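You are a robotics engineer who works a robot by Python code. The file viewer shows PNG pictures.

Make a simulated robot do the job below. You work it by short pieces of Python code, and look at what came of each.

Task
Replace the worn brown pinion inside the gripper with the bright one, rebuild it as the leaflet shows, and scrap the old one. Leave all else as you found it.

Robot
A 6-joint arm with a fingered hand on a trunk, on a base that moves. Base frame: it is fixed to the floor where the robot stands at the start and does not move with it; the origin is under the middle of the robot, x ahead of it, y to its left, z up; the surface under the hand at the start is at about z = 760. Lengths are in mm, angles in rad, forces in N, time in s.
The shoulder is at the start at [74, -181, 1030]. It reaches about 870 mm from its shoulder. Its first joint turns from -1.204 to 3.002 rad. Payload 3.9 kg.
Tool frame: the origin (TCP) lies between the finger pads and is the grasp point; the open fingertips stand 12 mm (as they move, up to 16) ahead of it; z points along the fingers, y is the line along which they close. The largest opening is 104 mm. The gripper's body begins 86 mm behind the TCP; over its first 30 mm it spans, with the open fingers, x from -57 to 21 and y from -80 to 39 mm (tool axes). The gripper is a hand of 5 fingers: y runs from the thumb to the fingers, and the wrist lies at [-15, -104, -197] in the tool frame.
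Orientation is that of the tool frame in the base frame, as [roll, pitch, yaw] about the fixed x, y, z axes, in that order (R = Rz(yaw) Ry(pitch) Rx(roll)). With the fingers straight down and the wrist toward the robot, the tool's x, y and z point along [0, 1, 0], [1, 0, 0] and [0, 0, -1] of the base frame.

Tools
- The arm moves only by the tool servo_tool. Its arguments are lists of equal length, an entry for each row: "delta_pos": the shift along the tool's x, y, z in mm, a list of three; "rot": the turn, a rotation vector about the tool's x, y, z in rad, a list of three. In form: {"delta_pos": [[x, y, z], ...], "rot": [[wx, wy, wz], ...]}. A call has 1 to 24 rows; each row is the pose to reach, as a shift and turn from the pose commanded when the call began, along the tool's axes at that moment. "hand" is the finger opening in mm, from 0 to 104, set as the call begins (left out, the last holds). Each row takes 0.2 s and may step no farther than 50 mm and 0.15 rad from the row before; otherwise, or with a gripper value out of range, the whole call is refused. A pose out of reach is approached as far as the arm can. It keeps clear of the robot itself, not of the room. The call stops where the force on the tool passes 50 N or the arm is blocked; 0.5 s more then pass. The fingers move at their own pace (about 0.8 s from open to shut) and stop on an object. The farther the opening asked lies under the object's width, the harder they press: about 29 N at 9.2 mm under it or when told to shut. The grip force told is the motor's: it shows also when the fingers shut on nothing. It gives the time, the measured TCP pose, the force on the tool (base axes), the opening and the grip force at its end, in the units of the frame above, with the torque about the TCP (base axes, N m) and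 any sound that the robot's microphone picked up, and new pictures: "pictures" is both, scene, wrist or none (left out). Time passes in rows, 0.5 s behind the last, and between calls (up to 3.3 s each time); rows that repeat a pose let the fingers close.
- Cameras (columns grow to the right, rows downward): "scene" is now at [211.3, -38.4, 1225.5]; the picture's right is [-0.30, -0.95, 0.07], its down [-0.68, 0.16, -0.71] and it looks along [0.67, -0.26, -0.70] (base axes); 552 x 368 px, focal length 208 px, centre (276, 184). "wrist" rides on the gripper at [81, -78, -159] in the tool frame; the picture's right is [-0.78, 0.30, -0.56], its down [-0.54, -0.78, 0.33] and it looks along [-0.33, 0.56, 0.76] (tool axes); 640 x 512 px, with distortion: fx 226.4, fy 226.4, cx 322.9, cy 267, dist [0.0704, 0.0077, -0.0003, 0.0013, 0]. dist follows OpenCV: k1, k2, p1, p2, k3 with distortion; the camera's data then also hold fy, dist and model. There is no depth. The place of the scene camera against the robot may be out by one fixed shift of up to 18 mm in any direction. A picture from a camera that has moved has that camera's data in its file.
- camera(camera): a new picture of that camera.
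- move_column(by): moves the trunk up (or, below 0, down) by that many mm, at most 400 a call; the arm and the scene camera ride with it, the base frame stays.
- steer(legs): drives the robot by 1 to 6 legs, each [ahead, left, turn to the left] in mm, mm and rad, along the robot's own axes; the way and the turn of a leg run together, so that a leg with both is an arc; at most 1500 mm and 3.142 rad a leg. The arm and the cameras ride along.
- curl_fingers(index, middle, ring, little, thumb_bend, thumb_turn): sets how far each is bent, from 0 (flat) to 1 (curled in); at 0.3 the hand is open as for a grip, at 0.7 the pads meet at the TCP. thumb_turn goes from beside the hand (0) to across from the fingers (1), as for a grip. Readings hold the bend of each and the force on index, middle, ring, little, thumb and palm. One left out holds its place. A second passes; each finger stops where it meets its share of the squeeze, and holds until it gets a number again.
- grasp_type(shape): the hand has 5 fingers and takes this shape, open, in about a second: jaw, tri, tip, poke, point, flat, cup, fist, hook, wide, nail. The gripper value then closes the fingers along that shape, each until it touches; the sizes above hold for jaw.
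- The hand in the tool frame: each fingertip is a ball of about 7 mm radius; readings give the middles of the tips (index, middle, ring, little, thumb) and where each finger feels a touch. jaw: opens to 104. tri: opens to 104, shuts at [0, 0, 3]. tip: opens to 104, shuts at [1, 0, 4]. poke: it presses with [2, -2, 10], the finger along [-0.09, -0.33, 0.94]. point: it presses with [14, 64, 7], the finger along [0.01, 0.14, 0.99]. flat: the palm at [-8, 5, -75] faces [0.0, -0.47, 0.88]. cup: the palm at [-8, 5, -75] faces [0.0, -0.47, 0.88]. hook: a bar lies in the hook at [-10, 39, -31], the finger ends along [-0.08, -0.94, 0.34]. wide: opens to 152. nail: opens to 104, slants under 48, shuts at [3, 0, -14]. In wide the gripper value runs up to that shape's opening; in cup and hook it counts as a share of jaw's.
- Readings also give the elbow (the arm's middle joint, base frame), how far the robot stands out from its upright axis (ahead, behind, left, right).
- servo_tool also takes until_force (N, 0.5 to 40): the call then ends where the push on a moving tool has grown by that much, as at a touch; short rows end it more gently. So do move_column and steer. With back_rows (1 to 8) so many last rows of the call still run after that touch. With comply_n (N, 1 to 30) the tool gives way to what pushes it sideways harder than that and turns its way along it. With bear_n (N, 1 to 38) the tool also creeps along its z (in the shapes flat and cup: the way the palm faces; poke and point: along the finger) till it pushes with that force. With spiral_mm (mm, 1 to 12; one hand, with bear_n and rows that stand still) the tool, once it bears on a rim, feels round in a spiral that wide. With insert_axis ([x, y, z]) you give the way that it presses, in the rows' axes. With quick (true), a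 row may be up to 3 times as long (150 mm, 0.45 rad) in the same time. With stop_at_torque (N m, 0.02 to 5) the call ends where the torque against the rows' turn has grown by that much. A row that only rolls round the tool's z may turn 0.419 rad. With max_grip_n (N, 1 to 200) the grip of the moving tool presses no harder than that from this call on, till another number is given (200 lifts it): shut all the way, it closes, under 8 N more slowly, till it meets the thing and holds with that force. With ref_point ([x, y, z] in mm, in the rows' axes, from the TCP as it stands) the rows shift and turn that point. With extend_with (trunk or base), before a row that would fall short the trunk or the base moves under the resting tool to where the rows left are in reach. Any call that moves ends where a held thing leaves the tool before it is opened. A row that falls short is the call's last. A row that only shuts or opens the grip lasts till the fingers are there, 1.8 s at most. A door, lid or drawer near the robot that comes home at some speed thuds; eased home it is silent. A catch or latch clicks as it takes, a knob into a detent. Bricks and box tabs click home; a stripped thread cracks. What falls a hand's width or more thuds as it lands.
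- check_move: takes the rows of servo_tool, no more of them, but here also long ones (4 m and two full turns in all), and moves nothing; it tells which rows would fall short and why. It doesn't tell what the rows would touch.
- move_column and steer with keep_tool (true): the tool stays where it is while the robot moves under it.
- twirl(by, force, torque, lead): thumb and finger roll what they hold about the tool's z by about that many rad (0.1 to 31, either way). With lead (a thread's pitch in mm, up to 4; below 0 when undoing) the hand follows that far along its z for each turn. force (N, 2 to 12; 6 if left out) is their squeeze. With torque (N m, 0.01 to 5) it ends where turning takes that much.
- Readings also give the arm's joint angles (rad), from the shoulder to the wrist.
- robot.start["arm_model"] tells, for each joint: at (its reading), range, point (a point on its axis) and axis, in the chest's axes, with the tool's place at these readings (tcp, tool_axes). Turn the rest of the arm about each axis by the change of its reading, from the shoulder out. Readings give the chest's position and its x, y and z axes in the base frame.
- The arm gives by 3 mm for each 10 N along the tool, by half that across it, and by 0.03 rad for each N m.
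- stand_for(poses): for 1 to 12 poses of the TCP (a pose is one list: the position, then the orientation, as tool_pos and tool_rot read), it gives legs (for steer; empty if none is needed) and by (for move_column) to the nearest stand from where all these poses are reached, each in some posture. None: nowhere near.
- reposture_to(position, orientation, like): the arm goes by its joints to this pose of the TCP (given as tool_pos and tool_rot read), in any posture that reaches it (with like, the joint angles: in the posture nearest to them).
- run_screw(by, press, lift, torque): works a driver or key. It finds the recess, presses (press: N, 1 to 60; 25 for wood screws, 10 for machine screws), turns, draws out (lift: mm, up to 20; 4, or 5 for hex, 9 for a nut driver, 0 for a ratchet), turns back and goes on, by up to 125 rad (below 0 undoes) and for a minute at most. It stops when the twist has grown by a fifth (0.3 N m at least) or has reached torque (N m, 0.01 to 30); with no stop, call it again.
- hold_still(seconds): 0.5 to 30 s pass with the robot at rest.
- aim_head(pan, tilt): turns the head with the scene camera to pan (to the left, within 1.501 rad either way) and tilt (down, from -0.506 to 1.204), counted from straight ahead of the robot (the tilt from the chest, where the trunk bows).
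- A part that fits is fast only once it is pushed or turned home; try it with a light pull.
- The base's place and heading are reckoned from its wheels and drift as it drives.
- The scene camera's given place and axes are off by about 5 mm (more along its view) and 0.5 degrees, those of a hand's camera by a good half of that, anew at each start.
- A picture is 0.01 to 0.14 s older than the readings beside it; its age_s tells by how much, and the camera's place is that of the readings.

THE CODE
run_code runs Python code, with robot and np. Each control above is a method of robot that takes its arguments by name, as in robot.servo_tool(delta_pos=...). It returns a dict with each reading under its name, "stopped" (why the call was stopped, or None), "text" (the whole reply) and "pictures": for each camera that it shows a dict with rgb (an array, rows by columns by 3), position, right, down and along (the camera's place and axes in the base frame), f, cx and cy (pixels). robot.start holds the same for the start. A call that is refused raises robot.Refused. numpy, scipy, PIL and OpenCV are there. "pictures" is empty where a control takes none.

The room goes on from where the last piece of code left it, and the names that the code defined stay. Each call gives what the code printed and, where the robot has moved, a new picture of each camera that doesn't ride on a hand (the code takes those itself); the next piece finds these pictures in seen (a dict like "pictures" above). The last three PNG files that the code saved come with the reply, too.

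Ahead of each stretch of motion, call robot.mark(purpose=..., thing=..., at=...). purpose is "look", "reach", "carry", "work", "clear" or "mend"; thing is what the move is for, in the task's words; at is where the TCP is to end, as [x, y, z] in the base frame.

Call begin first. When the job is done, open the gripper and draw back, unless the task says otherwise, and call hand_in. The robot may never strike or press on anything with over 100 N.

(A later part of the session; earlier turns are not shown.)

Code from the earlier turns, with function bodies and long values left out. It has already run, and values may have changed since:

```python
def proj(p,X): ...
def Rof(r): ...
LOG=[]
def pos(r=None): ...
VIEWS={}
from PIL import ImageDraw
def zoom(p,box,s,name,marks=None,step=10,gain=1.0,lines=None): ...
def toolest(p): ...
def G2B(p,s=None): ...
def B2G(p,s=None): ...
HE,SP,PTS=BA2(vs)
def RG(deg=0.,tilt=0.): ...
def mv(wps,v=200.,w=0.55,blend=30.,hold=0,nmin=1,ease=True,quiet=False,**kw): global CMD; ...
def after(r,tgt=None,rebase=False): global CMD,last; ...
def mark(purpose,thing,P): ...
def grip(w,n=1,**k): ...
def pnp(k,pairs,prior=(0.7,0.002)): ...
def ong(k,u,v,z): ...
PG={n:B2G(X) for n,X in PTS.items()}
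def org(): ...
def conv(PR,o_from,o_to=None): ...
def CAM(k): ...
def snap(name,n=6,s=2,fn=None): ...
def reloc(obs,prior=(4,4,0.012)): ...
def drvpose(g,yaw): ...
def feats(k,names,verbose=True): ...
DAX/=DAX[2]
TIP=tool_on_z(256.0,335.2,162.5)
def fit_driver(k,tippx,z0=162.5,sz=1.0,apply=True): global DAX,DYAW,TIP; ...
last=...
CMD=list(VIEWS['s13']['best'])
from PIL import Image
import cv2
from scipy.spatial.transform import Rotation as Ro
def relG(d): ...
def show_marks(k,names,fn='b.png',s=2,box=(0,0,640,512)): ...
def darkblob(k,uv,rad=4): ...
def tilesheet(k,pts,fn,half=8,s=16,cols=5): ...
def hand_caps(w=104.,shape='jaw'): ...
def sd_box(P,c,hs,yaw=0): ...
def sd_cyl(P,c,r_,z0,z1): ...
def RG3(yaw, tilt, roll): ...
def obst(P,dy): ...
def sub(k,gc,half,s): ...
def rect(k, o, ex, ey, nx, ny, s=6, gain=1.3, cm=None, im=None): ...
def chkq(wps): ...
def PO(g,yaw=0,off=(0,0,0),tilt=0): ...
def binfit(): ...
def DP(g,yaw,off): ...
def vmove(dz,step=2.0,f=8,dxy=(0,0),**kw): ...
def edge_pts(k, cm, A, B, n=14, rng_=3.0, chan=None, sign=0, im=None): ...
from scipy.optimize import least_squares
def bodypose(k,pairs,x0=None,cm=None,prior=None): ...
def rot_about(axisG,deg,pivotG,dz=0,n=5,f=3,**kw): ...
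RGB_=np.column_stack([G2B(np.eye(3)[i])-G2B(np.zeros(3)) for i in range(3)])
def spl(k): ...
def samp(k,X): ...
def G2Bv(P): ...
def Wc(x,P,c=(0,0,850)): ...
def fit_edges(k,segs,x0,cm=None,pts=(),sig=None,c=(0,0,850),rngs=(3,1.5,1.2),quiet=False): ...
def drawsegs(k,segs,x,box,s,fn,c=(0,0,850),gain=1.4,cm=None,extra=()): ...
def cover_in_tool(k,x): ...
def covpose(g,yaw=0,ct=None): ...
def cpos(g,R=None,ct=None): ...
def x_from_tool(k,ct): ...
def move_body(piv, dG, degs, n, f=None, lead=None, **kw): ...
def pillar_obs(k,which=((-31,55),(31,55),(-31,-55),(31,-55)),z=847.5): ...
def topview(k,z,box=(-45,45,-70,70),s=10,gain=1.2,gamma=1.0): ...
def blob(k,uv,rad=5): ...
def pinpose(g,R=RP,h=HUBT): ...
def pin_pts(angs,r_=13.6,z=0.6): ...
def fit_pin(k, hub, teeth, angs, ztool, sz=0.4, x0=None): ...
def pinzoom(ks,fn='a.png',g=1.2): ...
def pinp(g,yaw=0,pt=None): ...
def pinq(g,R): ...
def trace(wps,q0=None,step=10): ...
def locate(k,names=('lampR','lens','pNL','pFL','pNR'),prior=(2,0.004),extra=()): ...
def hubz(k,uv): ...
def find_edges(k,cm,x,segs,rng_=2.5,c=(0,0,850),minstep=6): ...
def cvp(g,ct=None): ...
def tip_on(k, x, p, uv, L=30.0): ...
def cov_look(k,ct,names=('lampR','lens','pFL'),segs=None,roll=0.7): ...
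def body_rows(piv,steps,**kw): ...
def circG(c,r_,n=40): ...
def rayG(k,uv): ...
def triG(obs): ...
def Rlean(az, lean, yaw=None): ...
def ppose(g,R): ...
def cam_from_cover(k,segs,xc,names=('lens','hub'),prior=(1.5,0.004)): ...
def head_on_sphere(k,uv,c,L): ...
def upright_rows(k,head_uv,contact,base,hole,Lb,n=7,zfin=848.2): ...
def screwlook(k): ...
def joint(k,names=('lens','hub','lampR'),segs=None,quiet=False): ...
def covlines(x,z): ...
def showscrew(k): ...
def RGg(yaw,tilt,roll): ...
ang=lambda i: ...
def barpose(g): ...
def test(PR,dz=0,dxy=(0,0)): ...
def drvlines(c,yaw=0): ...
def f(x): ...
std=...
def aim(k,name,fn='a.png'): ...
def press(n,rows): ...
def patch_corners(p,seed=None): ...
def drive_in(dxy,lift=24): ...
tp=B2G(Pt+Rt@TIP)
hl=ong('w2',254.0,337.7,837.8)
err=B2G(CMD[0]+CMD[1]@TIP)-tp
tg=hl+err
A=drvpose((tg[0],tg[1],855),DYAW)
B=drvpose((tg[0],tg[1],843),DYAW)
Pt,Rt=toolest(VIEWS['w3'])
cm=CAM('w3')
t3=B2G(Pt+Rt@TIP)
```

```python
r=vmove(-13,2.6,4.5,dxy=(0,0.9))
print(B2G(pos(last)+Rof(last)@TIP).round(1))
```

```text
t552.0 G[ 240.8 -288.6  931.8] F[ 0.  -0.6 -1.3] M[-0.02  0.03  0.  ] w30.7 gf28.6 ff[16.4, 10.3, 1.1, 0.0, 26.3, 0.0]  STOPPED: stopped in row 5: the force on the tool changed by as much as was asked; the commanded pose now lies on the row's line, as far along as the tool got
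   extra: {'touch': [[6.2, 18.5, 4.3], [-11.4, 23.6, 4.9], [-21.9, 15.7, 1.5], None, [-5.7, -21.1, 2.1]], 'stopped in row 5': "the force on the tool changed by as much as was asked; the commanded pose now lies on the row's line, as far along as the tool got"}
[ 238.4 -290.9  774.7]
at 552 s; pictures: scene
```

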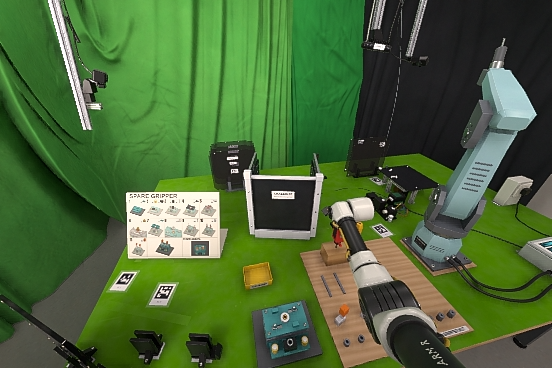

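```python
up=(pos(last)+np.array([0,0,92.]),CMD[1])
P_=lambda g,y:(G2Bv(np.array(g,float)),RG(y))
pathL=[up,P_((100,-240,990),10),P_((-10,-195,880),25),P_((-10,-195,789),25),P_((-10,-195,850),25),P_((5,-90,912),60),P_((-6,36,912),90),P_((-6,36,875),90)]
for n in range(3,len(pathL)+1): print(n,chkq(pathL[:n]))
pathR=[up,P_((100,-280,990),10),P_((-10,-288,880),25),P_((-10,-288,788),25),P_((-10,-288,880),25),P_((10,-150,912),60),P_((6,-33,912),90),P_((6,-33,874),90)]
for n in range(3,len(pathR)+1): print(n,chkq(pathR[:n]))
im=[np.array(zoom(VIEWS[k],(220,220,420,400),3,None,step=50,gain=1.2)) for k in ('fL_open','fL_grip','fL_rel','fR_open','fR_grip','fR_rel')]
Image.fromarray(np.vstack([np.hstack(im[:3]),np.hstack(im[3:])])).save('a.png')
```

```text
3 (True, '')
4 (True, '')
5 (True, '')
6 (True, '')
7 (True, '')
8 (True, '')
3 (True, '')
4 (True, '')
5 (True, '')
6 (True, '')
7 (True, '')
8 (True, '')
at 552 s; pictures: scene, a.png
```

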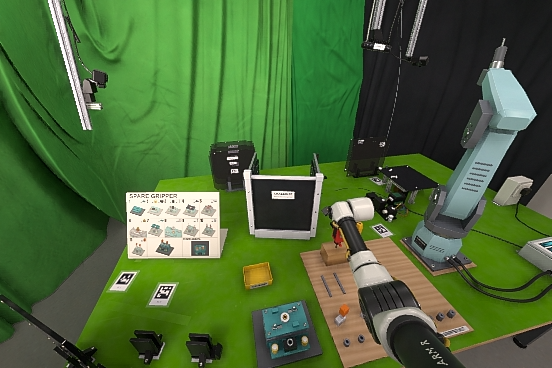

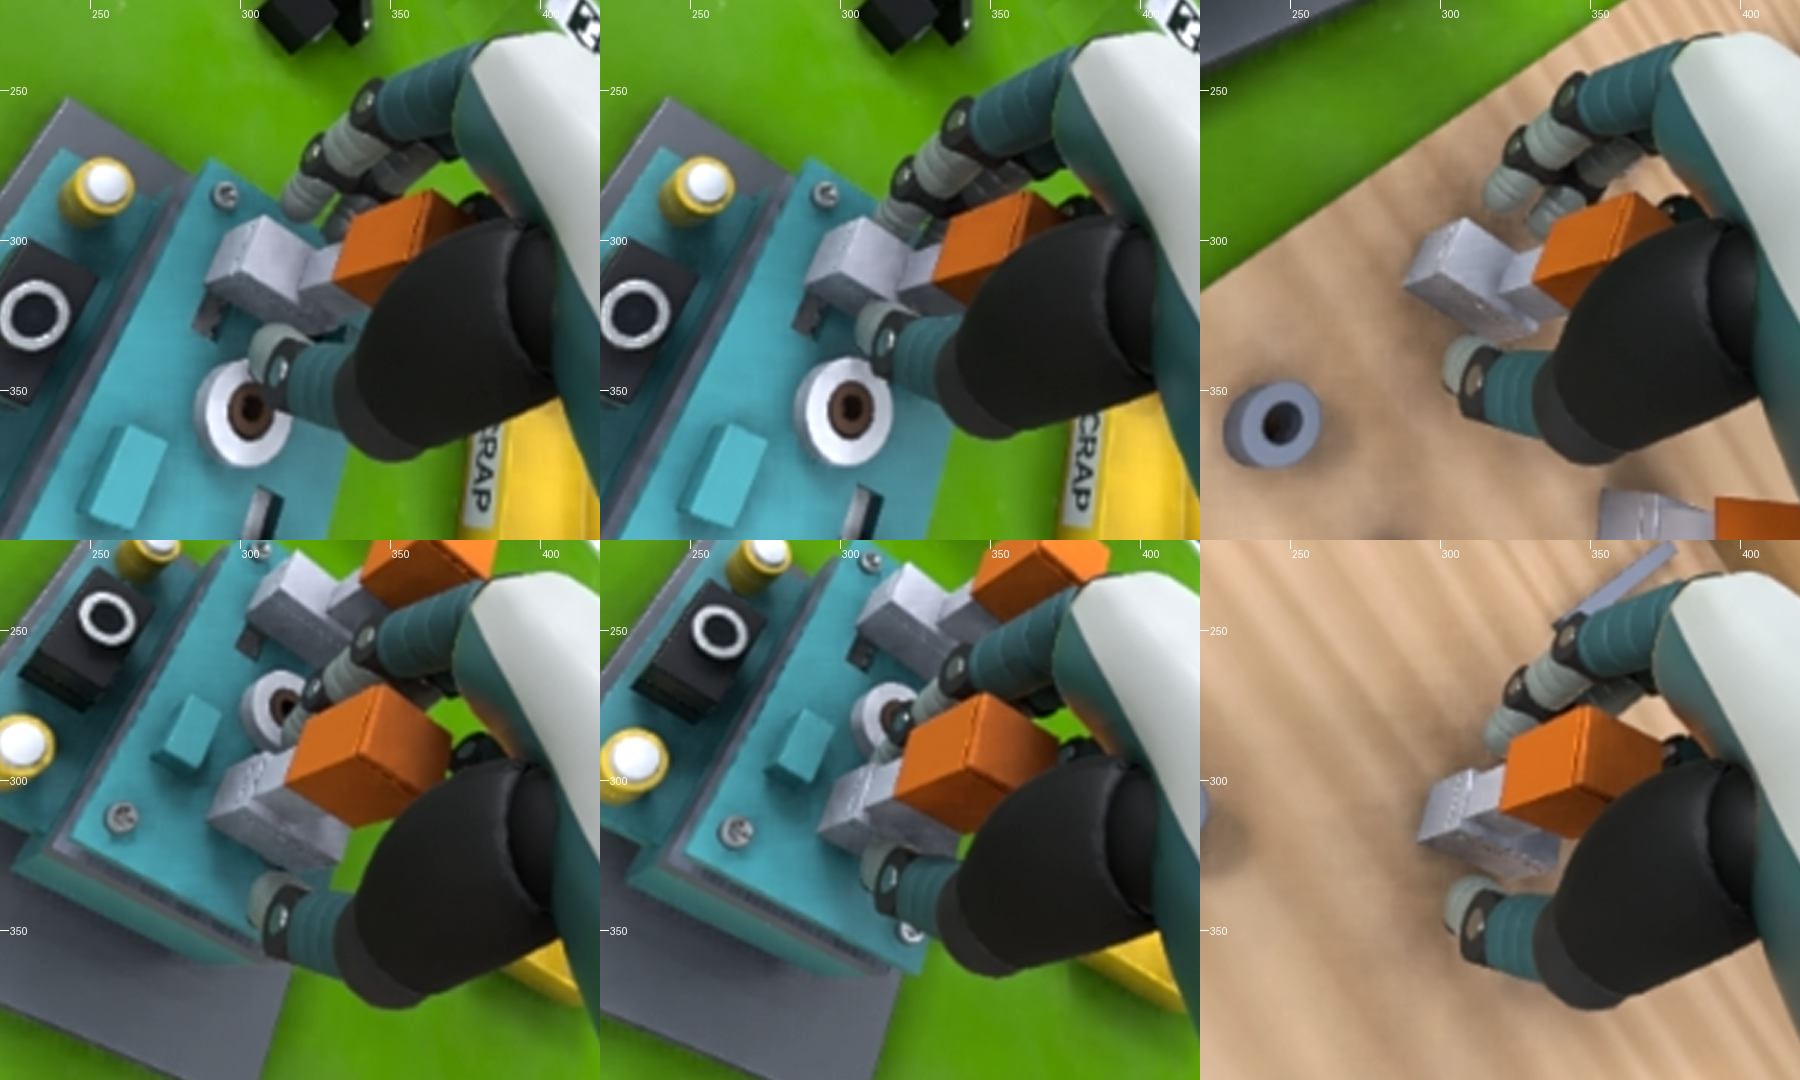

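```python
for k in ('fL_pre','fL_open','fL_grip','fL_set','fL_rel','fR_open','fR_grip','fR_set','fR_rel'):
    print(k,B2G(conv(VIEWS[k].get('best') or toolest(VIEWS[k]),VIEWS[k].get('org') or org())[0]).round(1),np.array(VIEWS[k]['tips'])[[0,1,4]].tolist())
mark('clear','electric driver',pos(last)+np.array([0,0,90.]))
z3=np.zeros(3)
r=body_rows(B2G(CMD[0]),[(np.array([0,0,z]),z3) for z in (0,0,0.5,6,22,46,72,90)],hand=76)
snap('w5',4); zoom(VIEWS['w5'],(200,230,400,400),5,'b.png',gain=1.2)
```

```text
fL_pre [ -6.   36.1 950.9] [[9.5, 24.9, 5.3], [-8.4, 24.8, 4.4], [0.1, -26.3, 2.7]]
fL_open [ -4.7  36.6 876.5] [[7.9, 22.1, 4.2], [-9.0, 21.8, 3.8], [0.5, -22.5, 2.9]]
fL_grip [ -4.7  36.2 876.6] [[9.4, 13.2, 3.9], [-7.6, 12.4, 4.6], [0.9, -15.9, 3.7]]
fL_set [  -7.8 -195.3  790.3] [[8.9, 13.0, 4.0], [-9.2, 12.1, 3.6], [-0.5, -16.5, 2.9]]
fL_rel [  -7.9 -194.5  790.6] [[8.5, 24.9, 4.0], [-8.6, 25.1, 4.4], [0.2, -26.0, 2.6]]
fR_open [ 12.7 -35.5 875.2] [[9.5, 23.7, 3.8], [-8.8, 23.9, 4.4], [-0.3, -25.0, 2.5]]
fR_grip [  6.8 -33.2 875.4] [[8.2, 12.2, 3.9], [-7.4, 13.0, 2.4], [0.2, -13.9, 2.9]]
fR_set [  -8.2 -288.6  788.9] [[9.1, 12.3, 3.6], [-9.2, 14.2, 3.5], [-2.5, -14.6, 2.7]]
fR_rel [  -7.9 -288.4  788.4] [[9.5, 24.9, 5.3], [-8.4, 24.8, 4.4], [0.1, -26.3, 2.7]]
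t554.8 G[ 240.2 -287.  1023.4] err [-0.5  1.6  1.6] [ 2. -4.  1.] F[-0.4  0.1 -0.2] M[-0.03  0.03  0.01] w77.1 gf0.1 ff[0.0, 0.1, 0.0, 0.0, 0.1, 0.0]
at 555 s; pictures: scene, b.png
```

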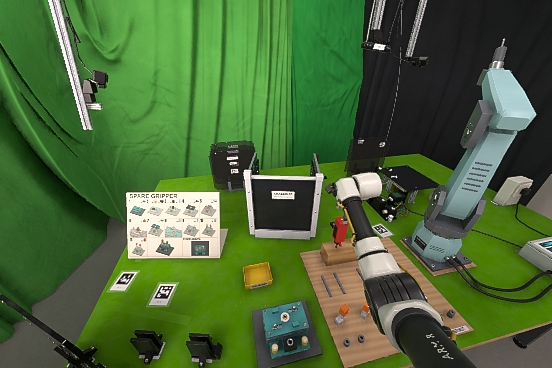

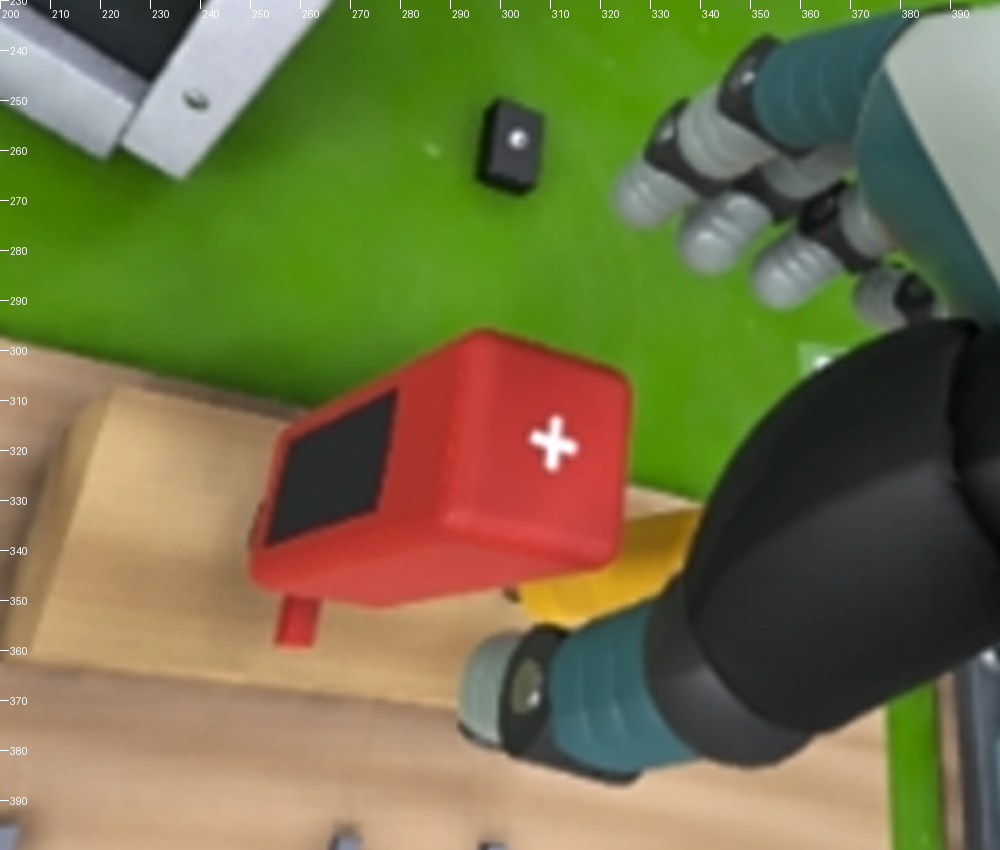

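```python
mark('reach','left grey finger with its orange pad',G2Bv(np.array([-8,-194.5,790.])))
r=robot.grasp_type(shape='tri'); after(r,CMD)
wps=[P_((130,-255,1005),3),P_((0,-197,900),25),P_((-8,-194.5,866),25)]
print(chkq(wps))
mv(wps,v=200,w=0.6,blend=30,hand=36)
snap('x1',8)
zoom(VIEWS['x1'],(0,0,640,512),2,'b.png',step=50)
zoom(VIEWS['x1'],(240,270,360,380),9,'a.png',gain=1.1)
```

```text
t555.7 G[ 240.4 -286.9 1023. ] err [-0.3  1.7  1.2] [ 2. -4.  1.] F[0.2 1.4 0.4] M[0.01 0.03 0.01] w95.8 gf0.1 ff[0.0, 0.1, 0.0, 0.0, 0.0, 0.0]
(True, '')
t559.0 G[  -8.4 -193.3  866.8] err [0.1 1.2 0.8] [-1. -9. -5.] F[ 0.6 -0.3  0. ] M[-0.    0.01  0.  ] w35.9 gf0.1 ff[0.0, 0.1, 0.0, 0.0, 0.0, 0.1]
at 559 s; pictures: scene, b.png, a.png
```

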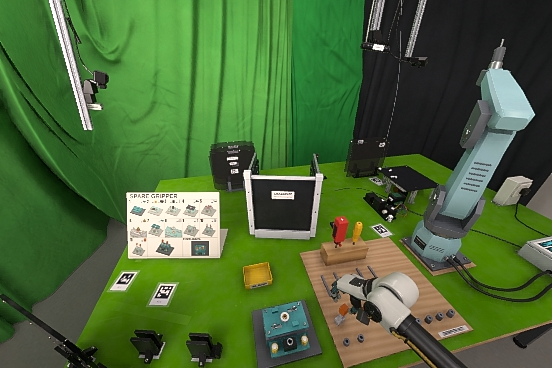

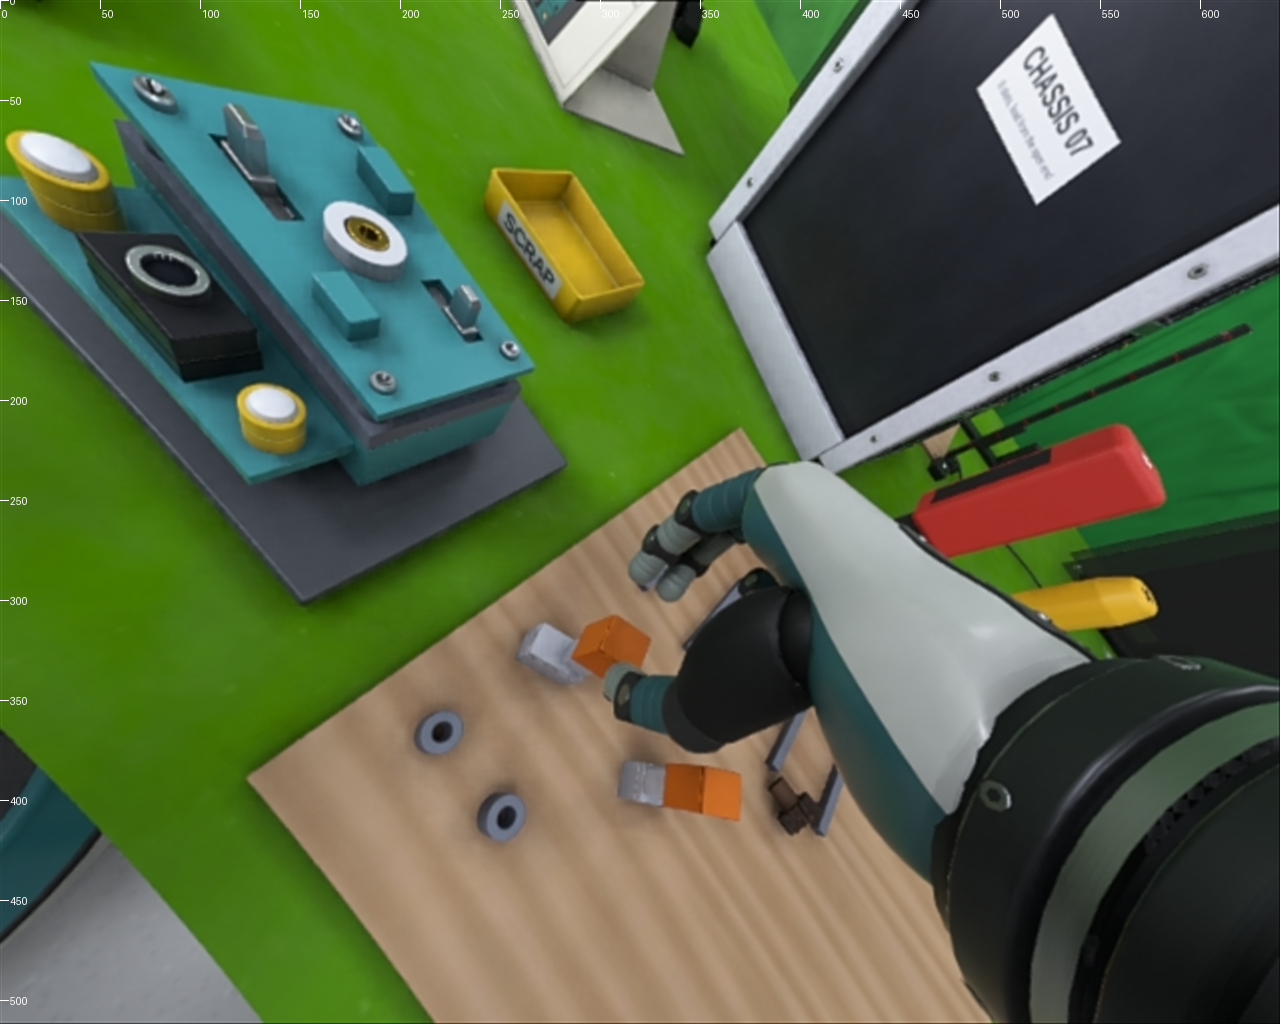

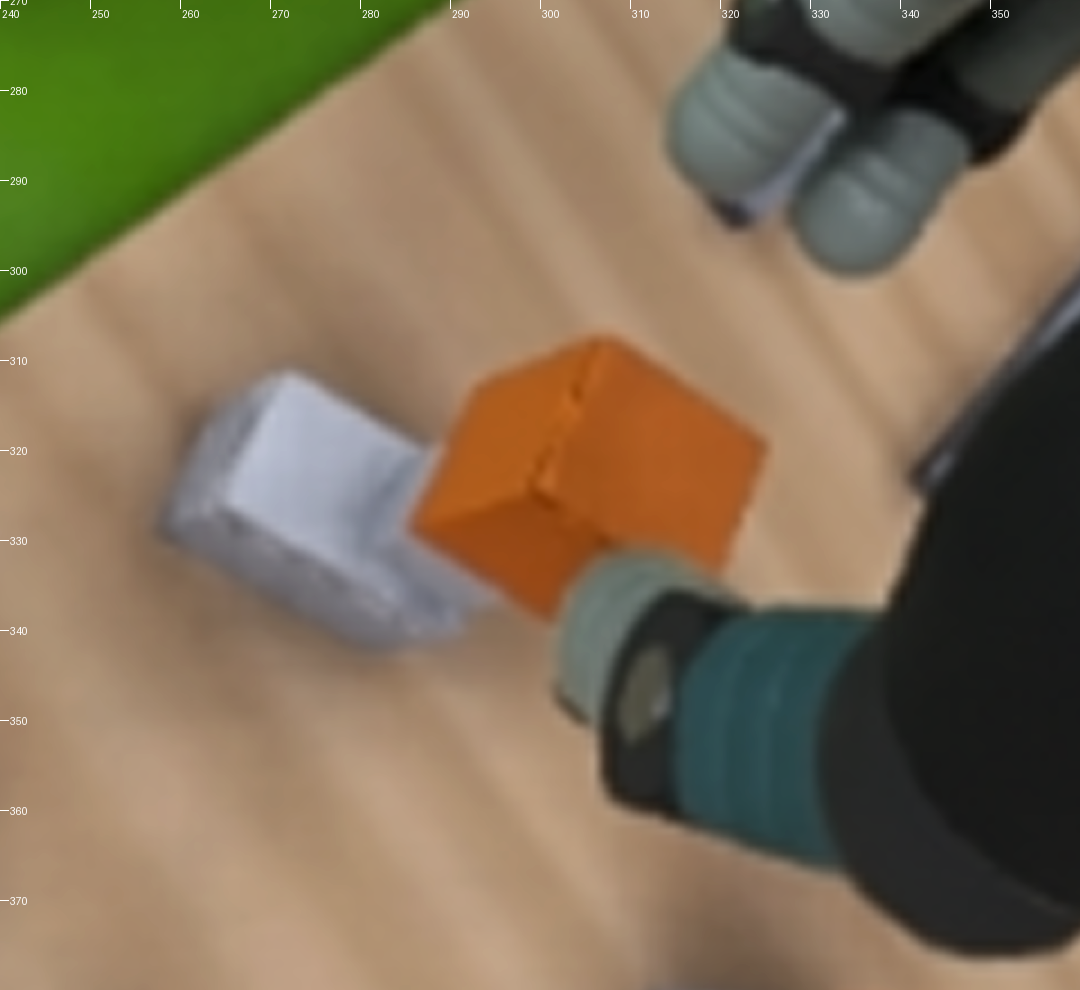

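```python
k='x1'; cm=CAM(k)
pts=[(n,np.ravel(proj(cm,G2B(np.array(g,float))))) for n,g in (('hub',PG['hub']),('lens',PG['lens']),('lampR',PG['lampR']),('lampL',PG['lampL']),('NL',(-31,55,855.7)),('NR',(-31,-55,855.7)),('FL',(31,55,855.7)),('FR',(31,-55,855.7)))]
tilesheet(k,pts,'c.png',half=12,s=12,cols=4)
ob=feats(k,('hub','lens','lampR'))
def boxl(x0,x1,y0,y1,z0,z1):
    L=[[(x0,y0,z),(x1,y0,z),(x1,y1,z),(x0,y1,z),(x0,y0,z)] for z in (z0,z1)]
    return L+[[(x,y,z0),(x,y,z1)] for x in (x0,x1) for y in (y0,y1)]
im=[]
for kk,box in (('fL_pre',(245,285,345,365)),('fL_open',(280,270,380,350))):
    c=CAM(kk); L=[proj(c,[G2B(np.array(p,float)) for p in l]) for l in boxl(-25.4,9.3,26.4,43.6,854,877.6)]
    zoom(VIEWS[kk],box,11,'t_%s.png'%kk,lines=L,gain=1.1); print(kk,'best' in VIEWS[kk])
```

```text
x1 hub (array([-3.45, -0.37]), np.float64(7.6), 0.09, 32)
   x1 lens (array([-3.75, -1.37]), np.float64(5.9), 0.12, 31)
   x1 lampR (array([-2.68, -0.71]), np.float64(6.07), 0.12, 27)
fL_pre False
fL_open False
at 559 s; pictures: c.png, t_fL_pre.png, t_fL_open.png
```

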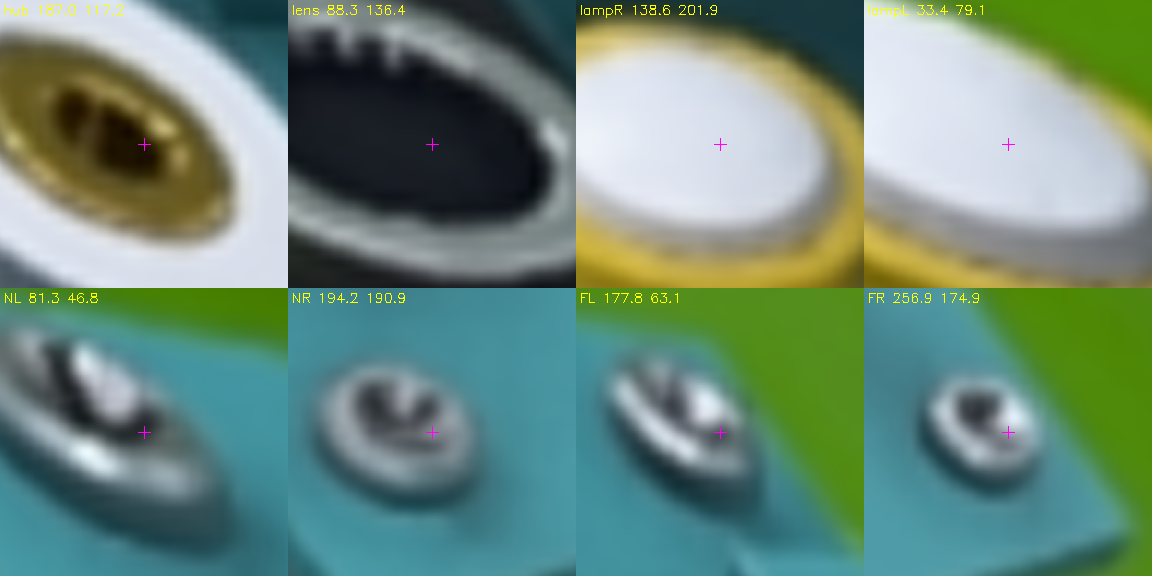

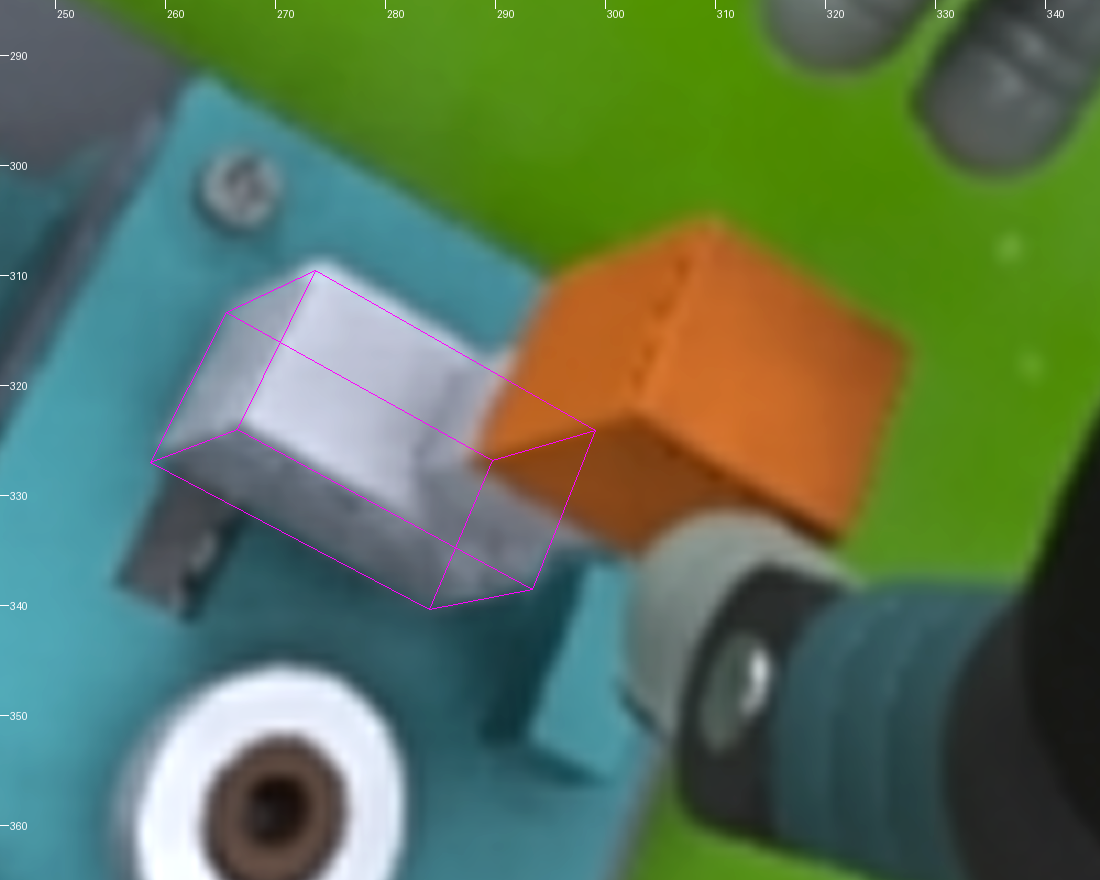

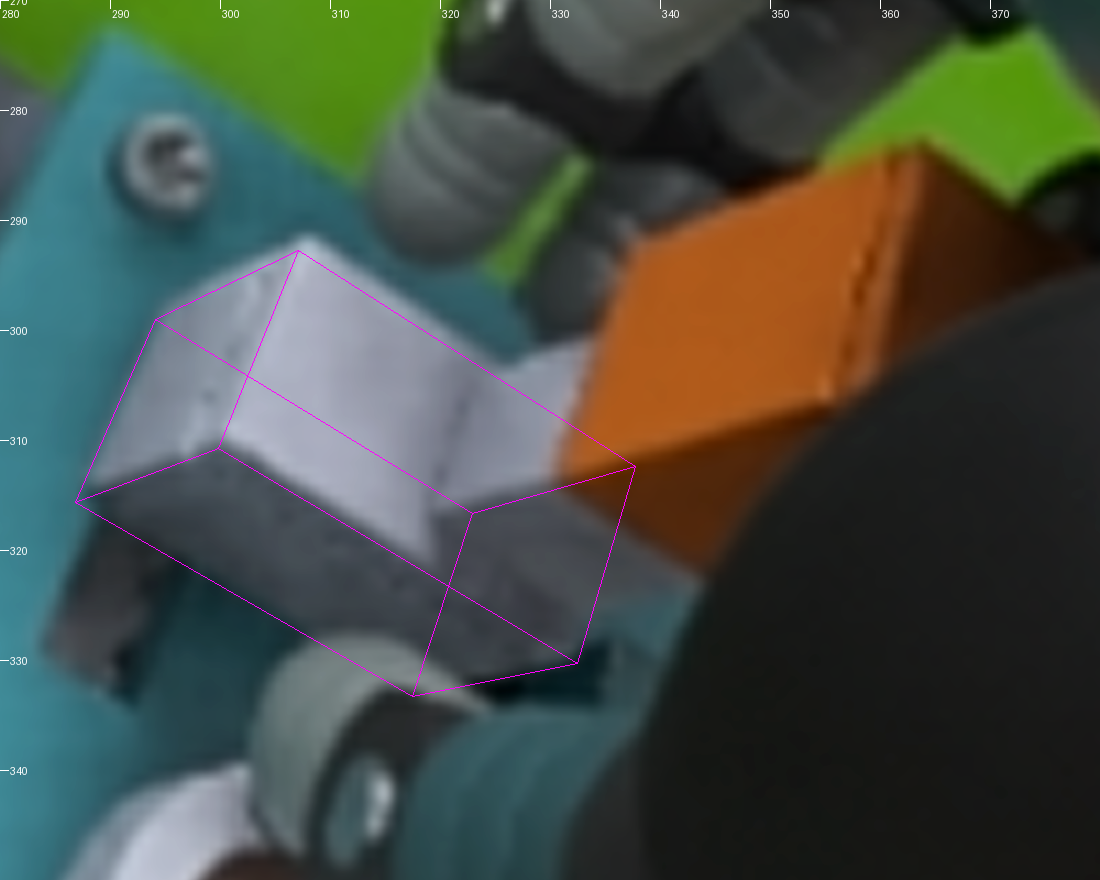

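```python
ob_=[(np.array(PG['hub'])+np.array([-0.6,-0.2,0]),ob[0][1])]+ob[1:]+[(np.array([-31,-55,855.7]),np.array([191.3,189.9])),(np.array([31,-55,855.7]),np.array([254.9,173.7])),(np.array([31,55,855.7]),np.array([174.6,61.3]))]
reloc({'x1':ob_},prior=(4,4,0.006))
for kk in ('fL_pre','fL_open','fL_grip','fR_open','fR_grip'):
    VIEWS[kk].pop('best',None)
FPX={'fL_pre':dict(A=(274.2,308.6),B=(266.6,323.8),C=(258.9,326.8),D=(265.6,313.4),E=(287.7,327.0),F=(294.6,310.8),G=(309.6,304.6),H=(302.7,322.3)),
     'fL_open':dict(A=(307.8,291.6),B=(300.0,310.6),C=(287.0,315.4),D=(294.2,298.9),E=(330.4,313.8),F=(337.6,292.2),G=(363.6,282.8),H=(357,306.3))}
for n in 'ABCDEFGH':
    X,e=triG([(kk,FPX[kk][n]) for kk in FPX]); print(n,X.round(1),e)
```

```text
origin change [-0.8354  1.7014  0.0043]
  x1 d [ 0.01 -0.03  0.38] [ 0.3  0.1 -0.2] res [[-0.0, -0.7], [-0.1, 0.2], [-0.2, -0.1], [0.4, 0.0], [0.0, 0.2], [0.1, 0.2]]
A [-25.5  44.6 878.2] [0.01, 0.01]
B [-25.6  26.4 878. ] [0.08, 0.08]
C [-25.1  27.  853.3] [0.05, 0.05]
D [-25.6  43.4 854.7] [0.07, 0.07]
E [-11.3  26.6 901. ] [0.02, 0.02]
F [-13.   43.4 904.9] [0.28, 0.28]
G [-11.3  45.  931.2] [0.16, 0.16]
H [-10.2  27.6 928.8] [0.24, 0.24]
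at 559 s; pictures: none, as the robot has not moved
```

```python
FM={n:triG([(kk,FPX[kk][n]) for kk in FPX])[0] for n in 'ABCDEFGH'}
FC=np.array([-8,35,870.])
def fW(x,P,c=FC): return Ro.from_rotvec(x[3:]).apply(np.asarray(P,float)-c)+c+x[:3]
def fitf(k,px,x0,sig,M=FM,c=FC,cm=None):
    cm=cm or CAM(k); ns=list(px); P=np.array([M[n] for n in ns]); U=np.array([px[n] for n in ns]); x0=np.array(x0,float)
    f=lambda x: np.r_[(proj(cm,[G2B(p) for p in fW(x,P,c)])-U).ravel()/0.4,(x-x0)/np.array(sig,float)]
    s=least_squares(f,x0,x_scale=[1,1,1,.01,.01,.01]); print(k,'t',s.x[:3].round(2),'deg',np.degrees(s.x[3:]).round(2),'res',(s.fun[:-6]*0.4).round(1).tolist()); return s.x
px1=dict(A=(272.0,311.1),B=(264.7,325.9),C=(257.8,328.7),D=(264.2,315.6),E=(285.3,328.7),F=(292.7,312.9),G=(307.4,307.0),H=(300.2,324.7))
xL=fitf('x1',px1,[0,-230,-86.8,0,0,np.radians(-65)],[20,20,0.5,.003,.003,.5])
gL0=B2G(conv(toolest(VIEWS['fL_grip']),VIEWS['fL_grip']['org'])[0]); print(gL0)
gL=fW(xL,gL0); yawL=90+np.degrees(xL[5]); print('grip at',gL.round(1),yawL, 'now',B2G(VIEWS['x1']['best'][0]).round(1),'cmd',B2G(CMD[0]).round(1))
```

```text
x1 t [  -2.75 -229.41  -86.99] deg [ -0.02  -0.1  -66.85] res [0.5, -0.3, 0.1, -0.0, -0.7, 0.1, -0.2, -0.1, 0.3, 0.4, -0.2, -0.1, 0.1, 0.0, 0.2, -0.1]
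[ -4.72721263  36.20503267 876.64780676]
grip at [  -8.4 -196.9  789.7] 23.145374028932096 now [  -8.1 -194.9  867.7] cmd [  -8.3 -195.9  866. ]
at 559 s; pictures: none, as the robot has not moved
```

```python
for l in LOG[:22]:
    ls=l.split('\n'); d={x.split(':')[0]:x.split(':',1)[1] for x in ls if ':' in x}
    print(d['time_s'],d['tool_pos'],d['force'],d['grip_width'],d['grasp_force'],[x[:100] for x in ls if not x.startswith(std) and x.strip()])
T=P_((-8.6,-197.4,789.4),23.4)
mark('reach','left grey finger with its orange pad',T[0])
mv([P_((-8.6,-197.4,850),23.4),T],v=80,blend=5,hand=33)
snap('x2',6)
a=zoom(VIEWS['x2'],(280,270,380,350),6,None,gain=1.1); b=zoom(VIEWS['fL_open'],(280,270,380,350),6,None,gain=1.1)
Image.fromarray(np.hstack([np.array(a),np.array(b)])).save('a.png')
```

```text
7.0  [799.8, -200.8, 1092.7]  [0.4, -0.3, 0.2]  103.8  0.0 []
 10.4  [1067.4, 90.1, 1084.2]  [-0.9, 0.6, -0.2]  103.8  0.1 []
 13.9  [766.9, -113.0, 984.1]  [-0.1, 0.7, 0.2]  103.8  0.1 []
 17.5  [746.6, -111.7, 968.4]  [0.4, 0.3, -0.1]  48.8  0.0 []
 19.9  [753.9, -106.9, 949.4]  [0.1, 0.7, 0.0]  50.5  0.1 []
 21.4  [752.8, -107.9, 886.6]  [0.4, -0.3, -0.6]  50.5  0.1 []
 22.9  [753.2, -108.0, 876.7]  [0.7, 0.0, -0.4]  50.2  0.1 ['stopped in row 4: the force on the tool changed by as much as was asked; the commanded pose now lies']
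 26.9  [753.2, -107.3, 949.2]  [0.6, -0.5, 0.3]  50.6  0.1 []
 33.2  [757.5, -108.0, 950.3]  [-1.0, 0.0, 0.0]  34.7  0.1 []
 34.9  [757.6, -109.1, 874.6]  [-0.3, -0.8, 1.1]  34.7  0.1 []
 36.5  [757.4, -108.8, 874.3]  [-0.1, 1.4, 0.6]  13.9  29.2 ['mean force: [0.07, 0.45, -0.04]']
 37.8  [757.5, -109.2, 874.7]  [-0.6, 0.8, 0.3]  24.3  0.0 ['mean force: [1.11, -0.48, -0.25]']
 38.4  [753.9, -104.7, 875.9]  [0.2, -0.6, 0.6]  22.4  0.1 []
 39.3  [753.7, -104.6, 875.4]  [-0.2, -1.2, -0.1]  12.3  28.7 ['mean force: [-0.09, -0.3, 0.13]']
 41.5  [753.7, -105.5, 903.3]  [0.6, -0.1, -0.4]  10.8  28.7 ['heard: pop']
 44.7  [687.3, -352.1, 797.6]  [0.4, -0.6, -0.2]  9.6  29.2 []
 46.4  [687.5, -353.3, 788.4]  [-0.5, 0.9, 0.8]  9.9  29.0 ['stopped in row 6: the force on the tool changed by as much as was asked; the commanded pose now lies']
 47.3  [686.6, -353.0, 788.9]  [-0.3, 0.4, 1.7]  12.1  8.9 ['mean force: [-0.45, 0.02, 0.97]']
 48.6  [686.9, -352.9, 788.4]  [-0.6, -0.5, 0.1]  37.3  0.1 ['mean force: [0.01, -0.16, 0.24]']
 51.9  [753.5, -34.6, 950.2]  [0.1, -0.1, 0.4]  37.3  0.1 []
 53.5  [754.9, -33.9, 876.1]  [0.6, -0.4, 0.1]  31.1  0.1 []
 54.9  [754.7, -34.3, 876.2]  [-0.5, -0.1, 0.4]  14.2  16.5 ['mean force: [0.17, 0.17, 0.23]']
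t560.6 G[  -9.2 -195.6  788.9] err [ 0.9  1.7 -0.5] [-0. -7.  3.] F[-0.6  1.2 -0.1] M[-0.03  0.01  0.01] w31.7 gf0.0 ff[0.1, 0.1, 0.0, 0.0, 0.1, 0.1]
at 561 s; pictures: scene, a.png
```

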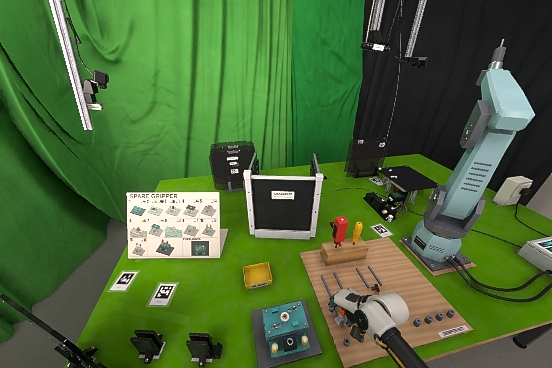

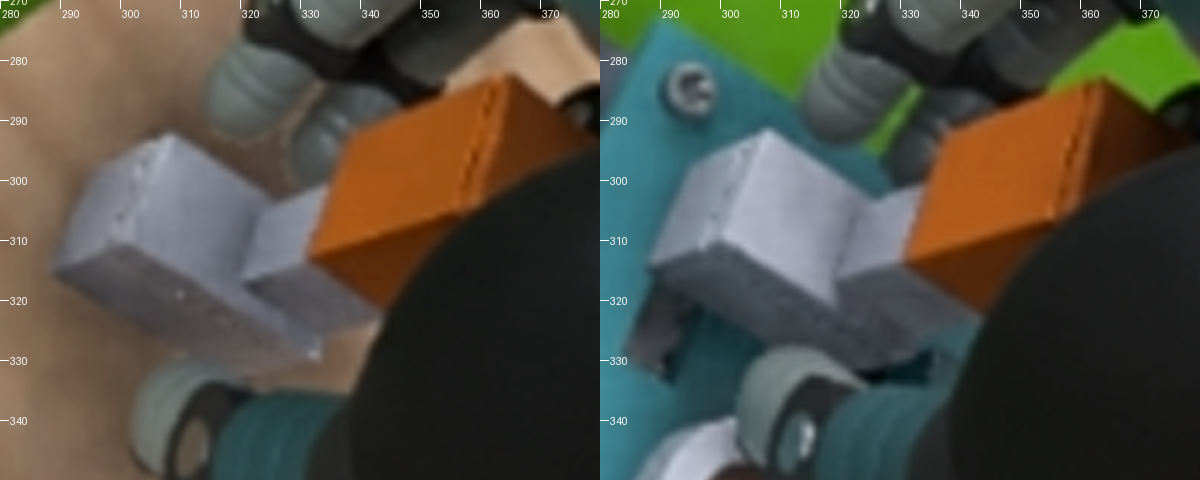

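```python
grip(0,max_grip_n=14)
print(last.get('touch'))
wps=[P_((-8.6,-197,830),23.4),P_((-4,-160,900),42),P_((0,-70,908),72),P_((-4.7,30,906),90),P_((-4.7,36.2,896),90)]
ok=chkq(wps); print(ok)
if ok[0] and last['grip_width']>10:
    mark('carry','left grey finger with its orange pad',wps[-1][0])
    mv(wps,v=140,w=0.55,blend=15)
    snap('x3',8)
    ob=feats('x3',('lens','lampR','lampL','hub'))
    zoom(VIEWS['x3'],(200,230,400,400),6,'a.png',gain=1.1)
```

```text
t562.0 G[  -9.3 -195.7  788.8] err [ 0.8  1.7 -0.6] [-0. -7.  3.] F[ 0.5  0.7 -0.1] M[0.01 0.   0.01] w14.2 gf13.9 ff[4.0, 5.1, 0.0, 0.0, 9.2, 0.1]
   extra: {'mean force': [0.06, 0.07, 0.11], 'touch': [[8.6, 9.2, 4.5], [-9.8, 8.6, 3.5], None, None, [0.0, -9.4, 3.4]]}
   tips [8.8, 14.5, 4.0] [-9.5, 13.1, 4.0] [-0.2, -14.1, 3.6]
[[8.6, 9.2, 4.5], [-9.8, 8.6, 3.5], None, None, [0.0, -9.4, 3.4]]
(True, '')
t565.9 G[ -3.2  37.6 895.4] err [ 1.2  1.4 -0.6] [ 2. -5. -1.] F[ 0.4  0.7 -0.3] M[ 0.01  0.   -0.01] w12.4 gf14.0 ff[5.4, 8.0, 0.0, 0.0, 13.4, 0.0]
   extra: {'touch': [[9.5, 9.2, 3.7], [-7.9, 8.2, 4.4], None, None, [-0.5, -9.4, 3.4]]}
   x3 lens (array([ 0.78, -0.65]), np.float64(5.71), 0.1, 32)
   x3 lampR (array([ 0.59, -0.81]), np.float64(6.06), 0.12, 32)
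   x3 lampL (array([ 0.74, -0.74]), np.float64(5.99), 0.13, 32)
   x3 hub (array([-0.41, -0.91]), np.float64(7.67), 0.12, 32)
at 566 s; pictures: scene, a.png
```

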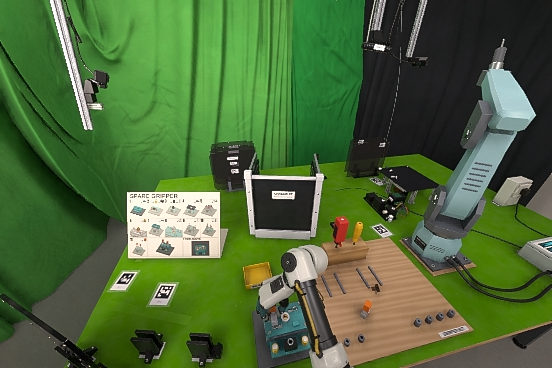

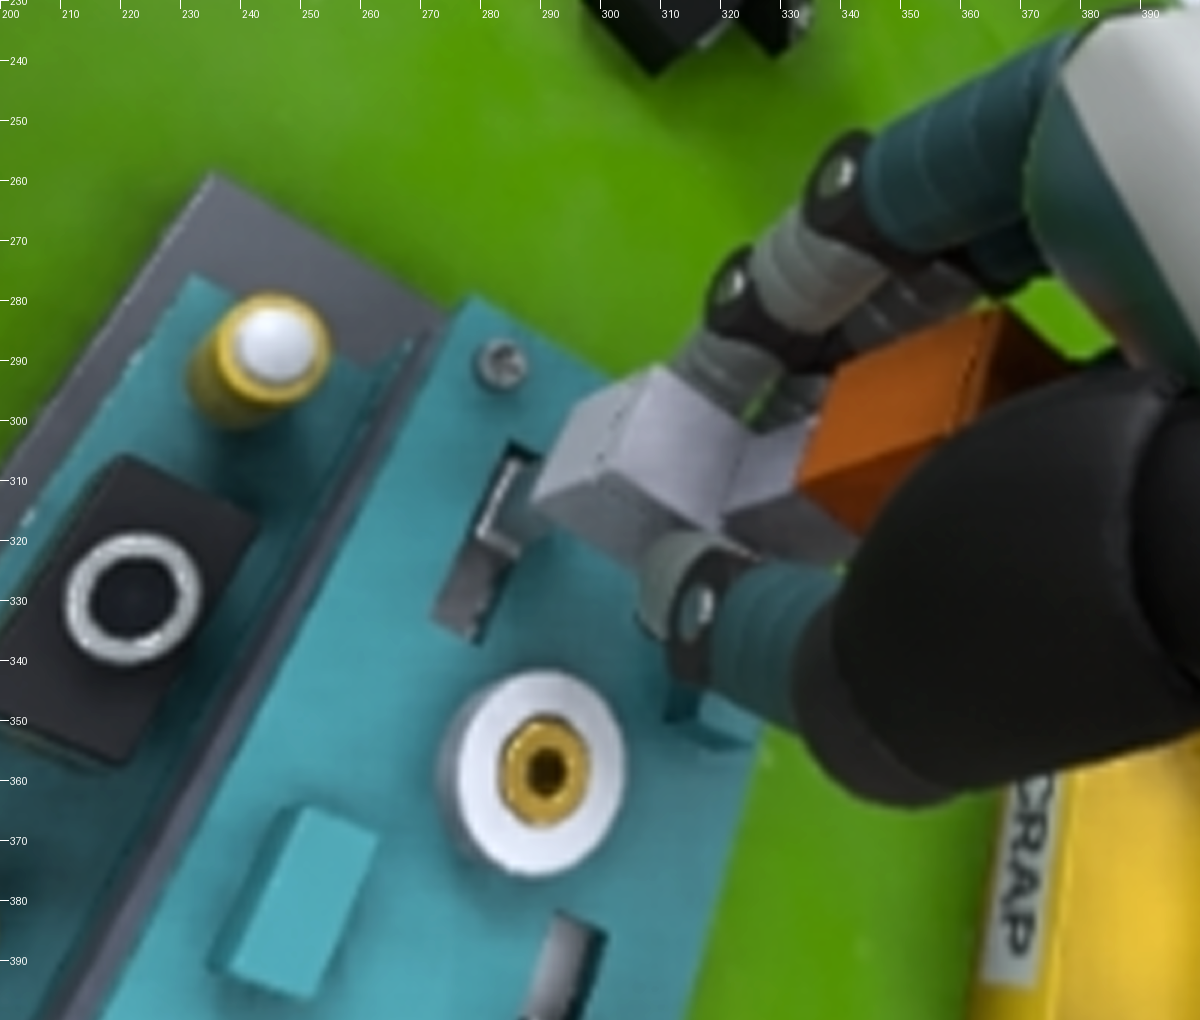

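```python
for kk in ('fL_pre','fL_open','fL_grip','fL_up','x3'):
    VIEWS[kk].pop('best',None)
    o_=feats(kk,('lens','lampR','lampL'),False)
    if VIEWS[kk].get('org') and np.abs(np.array(VIEWS[kk]['org'])-np.array(org())).max()>1e-6:
        # old stand: refine in that view's own frame
        sv=dict(SP); SP['ox'],SP['oy'],SP['psi']=map(float,VIEWS[kk]['org']); pnp(kk,o_); SP.update(sv)
    else: pnp(kk,o_)
    cm=CAM(kk); print('   ',len(o_),[np.round(u-np.ravel(proj(cm,G2B(g))),2).tolist() for g,u in o_])
FM={n:triG([(kk,FPX[kk][n]) for kk in FPX])[0] for n in 'ABCDEFGH'}
print({n:v.round(1).tolist() for n,v in FM.items()})
def rectv(k,box,z,s=22):
    cm=CAM(k); gx=np.arange(box[1],box[0],-1/s); gy=np.arange(box[3],box[2],-1/s)
    GX,GY=np.meshgrid(gx,gy,indexing='ij'); P=np.c_[GX.ravel(),GY.ravel(),np.full(GX.size,z)]
    uv=proj(cm,G2Bv(P)).reshape(*GX.shape,2).astype(np.float32)
    im=cv2.remap(np.clip(cm['rgb']*1.2,0,255).astype(np.uint8),uv[...,0],uv[...,1],cv2.INTER_CUBIC); im=Image.fromarray(im); d=ImageDraw.Draw(im)
    for a in range(int(np.ceil(box[0]/5))*5,int(box[1])+1,5): d.line([(0,(box[1]-a)*s),(10,(box[1]-a)*s)],fill='white'); d.text((12,(box[1]-a)*s-5),str(a),fill='white')
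    for b in range(int(np.ceil(box[2]/5))*5,int(box[3])+1,5): d.line([((box[3]-b)*s,0),((box[3]-b)*s,10)],fill='white'); d.text(((box[3]-b)*s+2,10),str(b),fill='white')
    return np.array(im)
Image.fromarray(np.vstack([rectv(kk,(-30,-8,10,50),853.5) for kk in ('fL_up','x3')])).save('b.png')
zoom(VIEWS['x3'],(275,270,375,350),11,'a.png',gain=1.1)
```

```text
fL_pre d [-0.48 -0.52 -0.41] [-0.6  0.2  0.8] res 0.2 G [ -6.39  35.52 950.49]
    3 [[0.17, 0.08], [-0.19, -0.03], [0.2, -0.14]]
fL_open d [-0.26 -0.62 -0.68] [-0.4 -0.3  1.1] res 0.21 G [ -4.78  35.92 875.87]
    3 [[0.16, 0.03], [-0.21, -0.02], [0.21, -0.13]]
fL_grip d [ 0.06 -0.43 -0.81] [-0.5 -0.5  2.5] res 0.56 G [ -4.58  35.8  875.83]
    3 [[0.44, 0.09], [-0.56, -0.13], [0.33, -0.06]]
fL_up d [-0.42 -0.09 -0.62] [-0.1 -0.1  0.2] res 0.18 G [ -5.14  35.33 902.7 ]
    3 [[0.16, 0.0], [-0.13, 0.11], [0.12, -0.18]]
x3 d [-0.23 -0.48 -0.55] [-0.3 -0.2  0.7] res 0.16 G [ -3.13  37.23 895.53]
    3 [[0.12, 0.04], [-0.14, 0.02], [0.15, -0.16]]
{'A': [-25.7, 44.0, 877.5], 'B': [-25.9, 25.7, 877.6], 'C': [-25.5, 26.2, 853.1], 'D': [-25.9, 42.7, 854.2], 'E': [-11.5, 26.0, 900.5], 'F': [-13.2, 42.9, 904.2], 'G': [-11.4, 44.5, 930.4], 'H': [-10.4, 27.0, 928.2]}
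at 566 s; pictures: b.png, a.png
```

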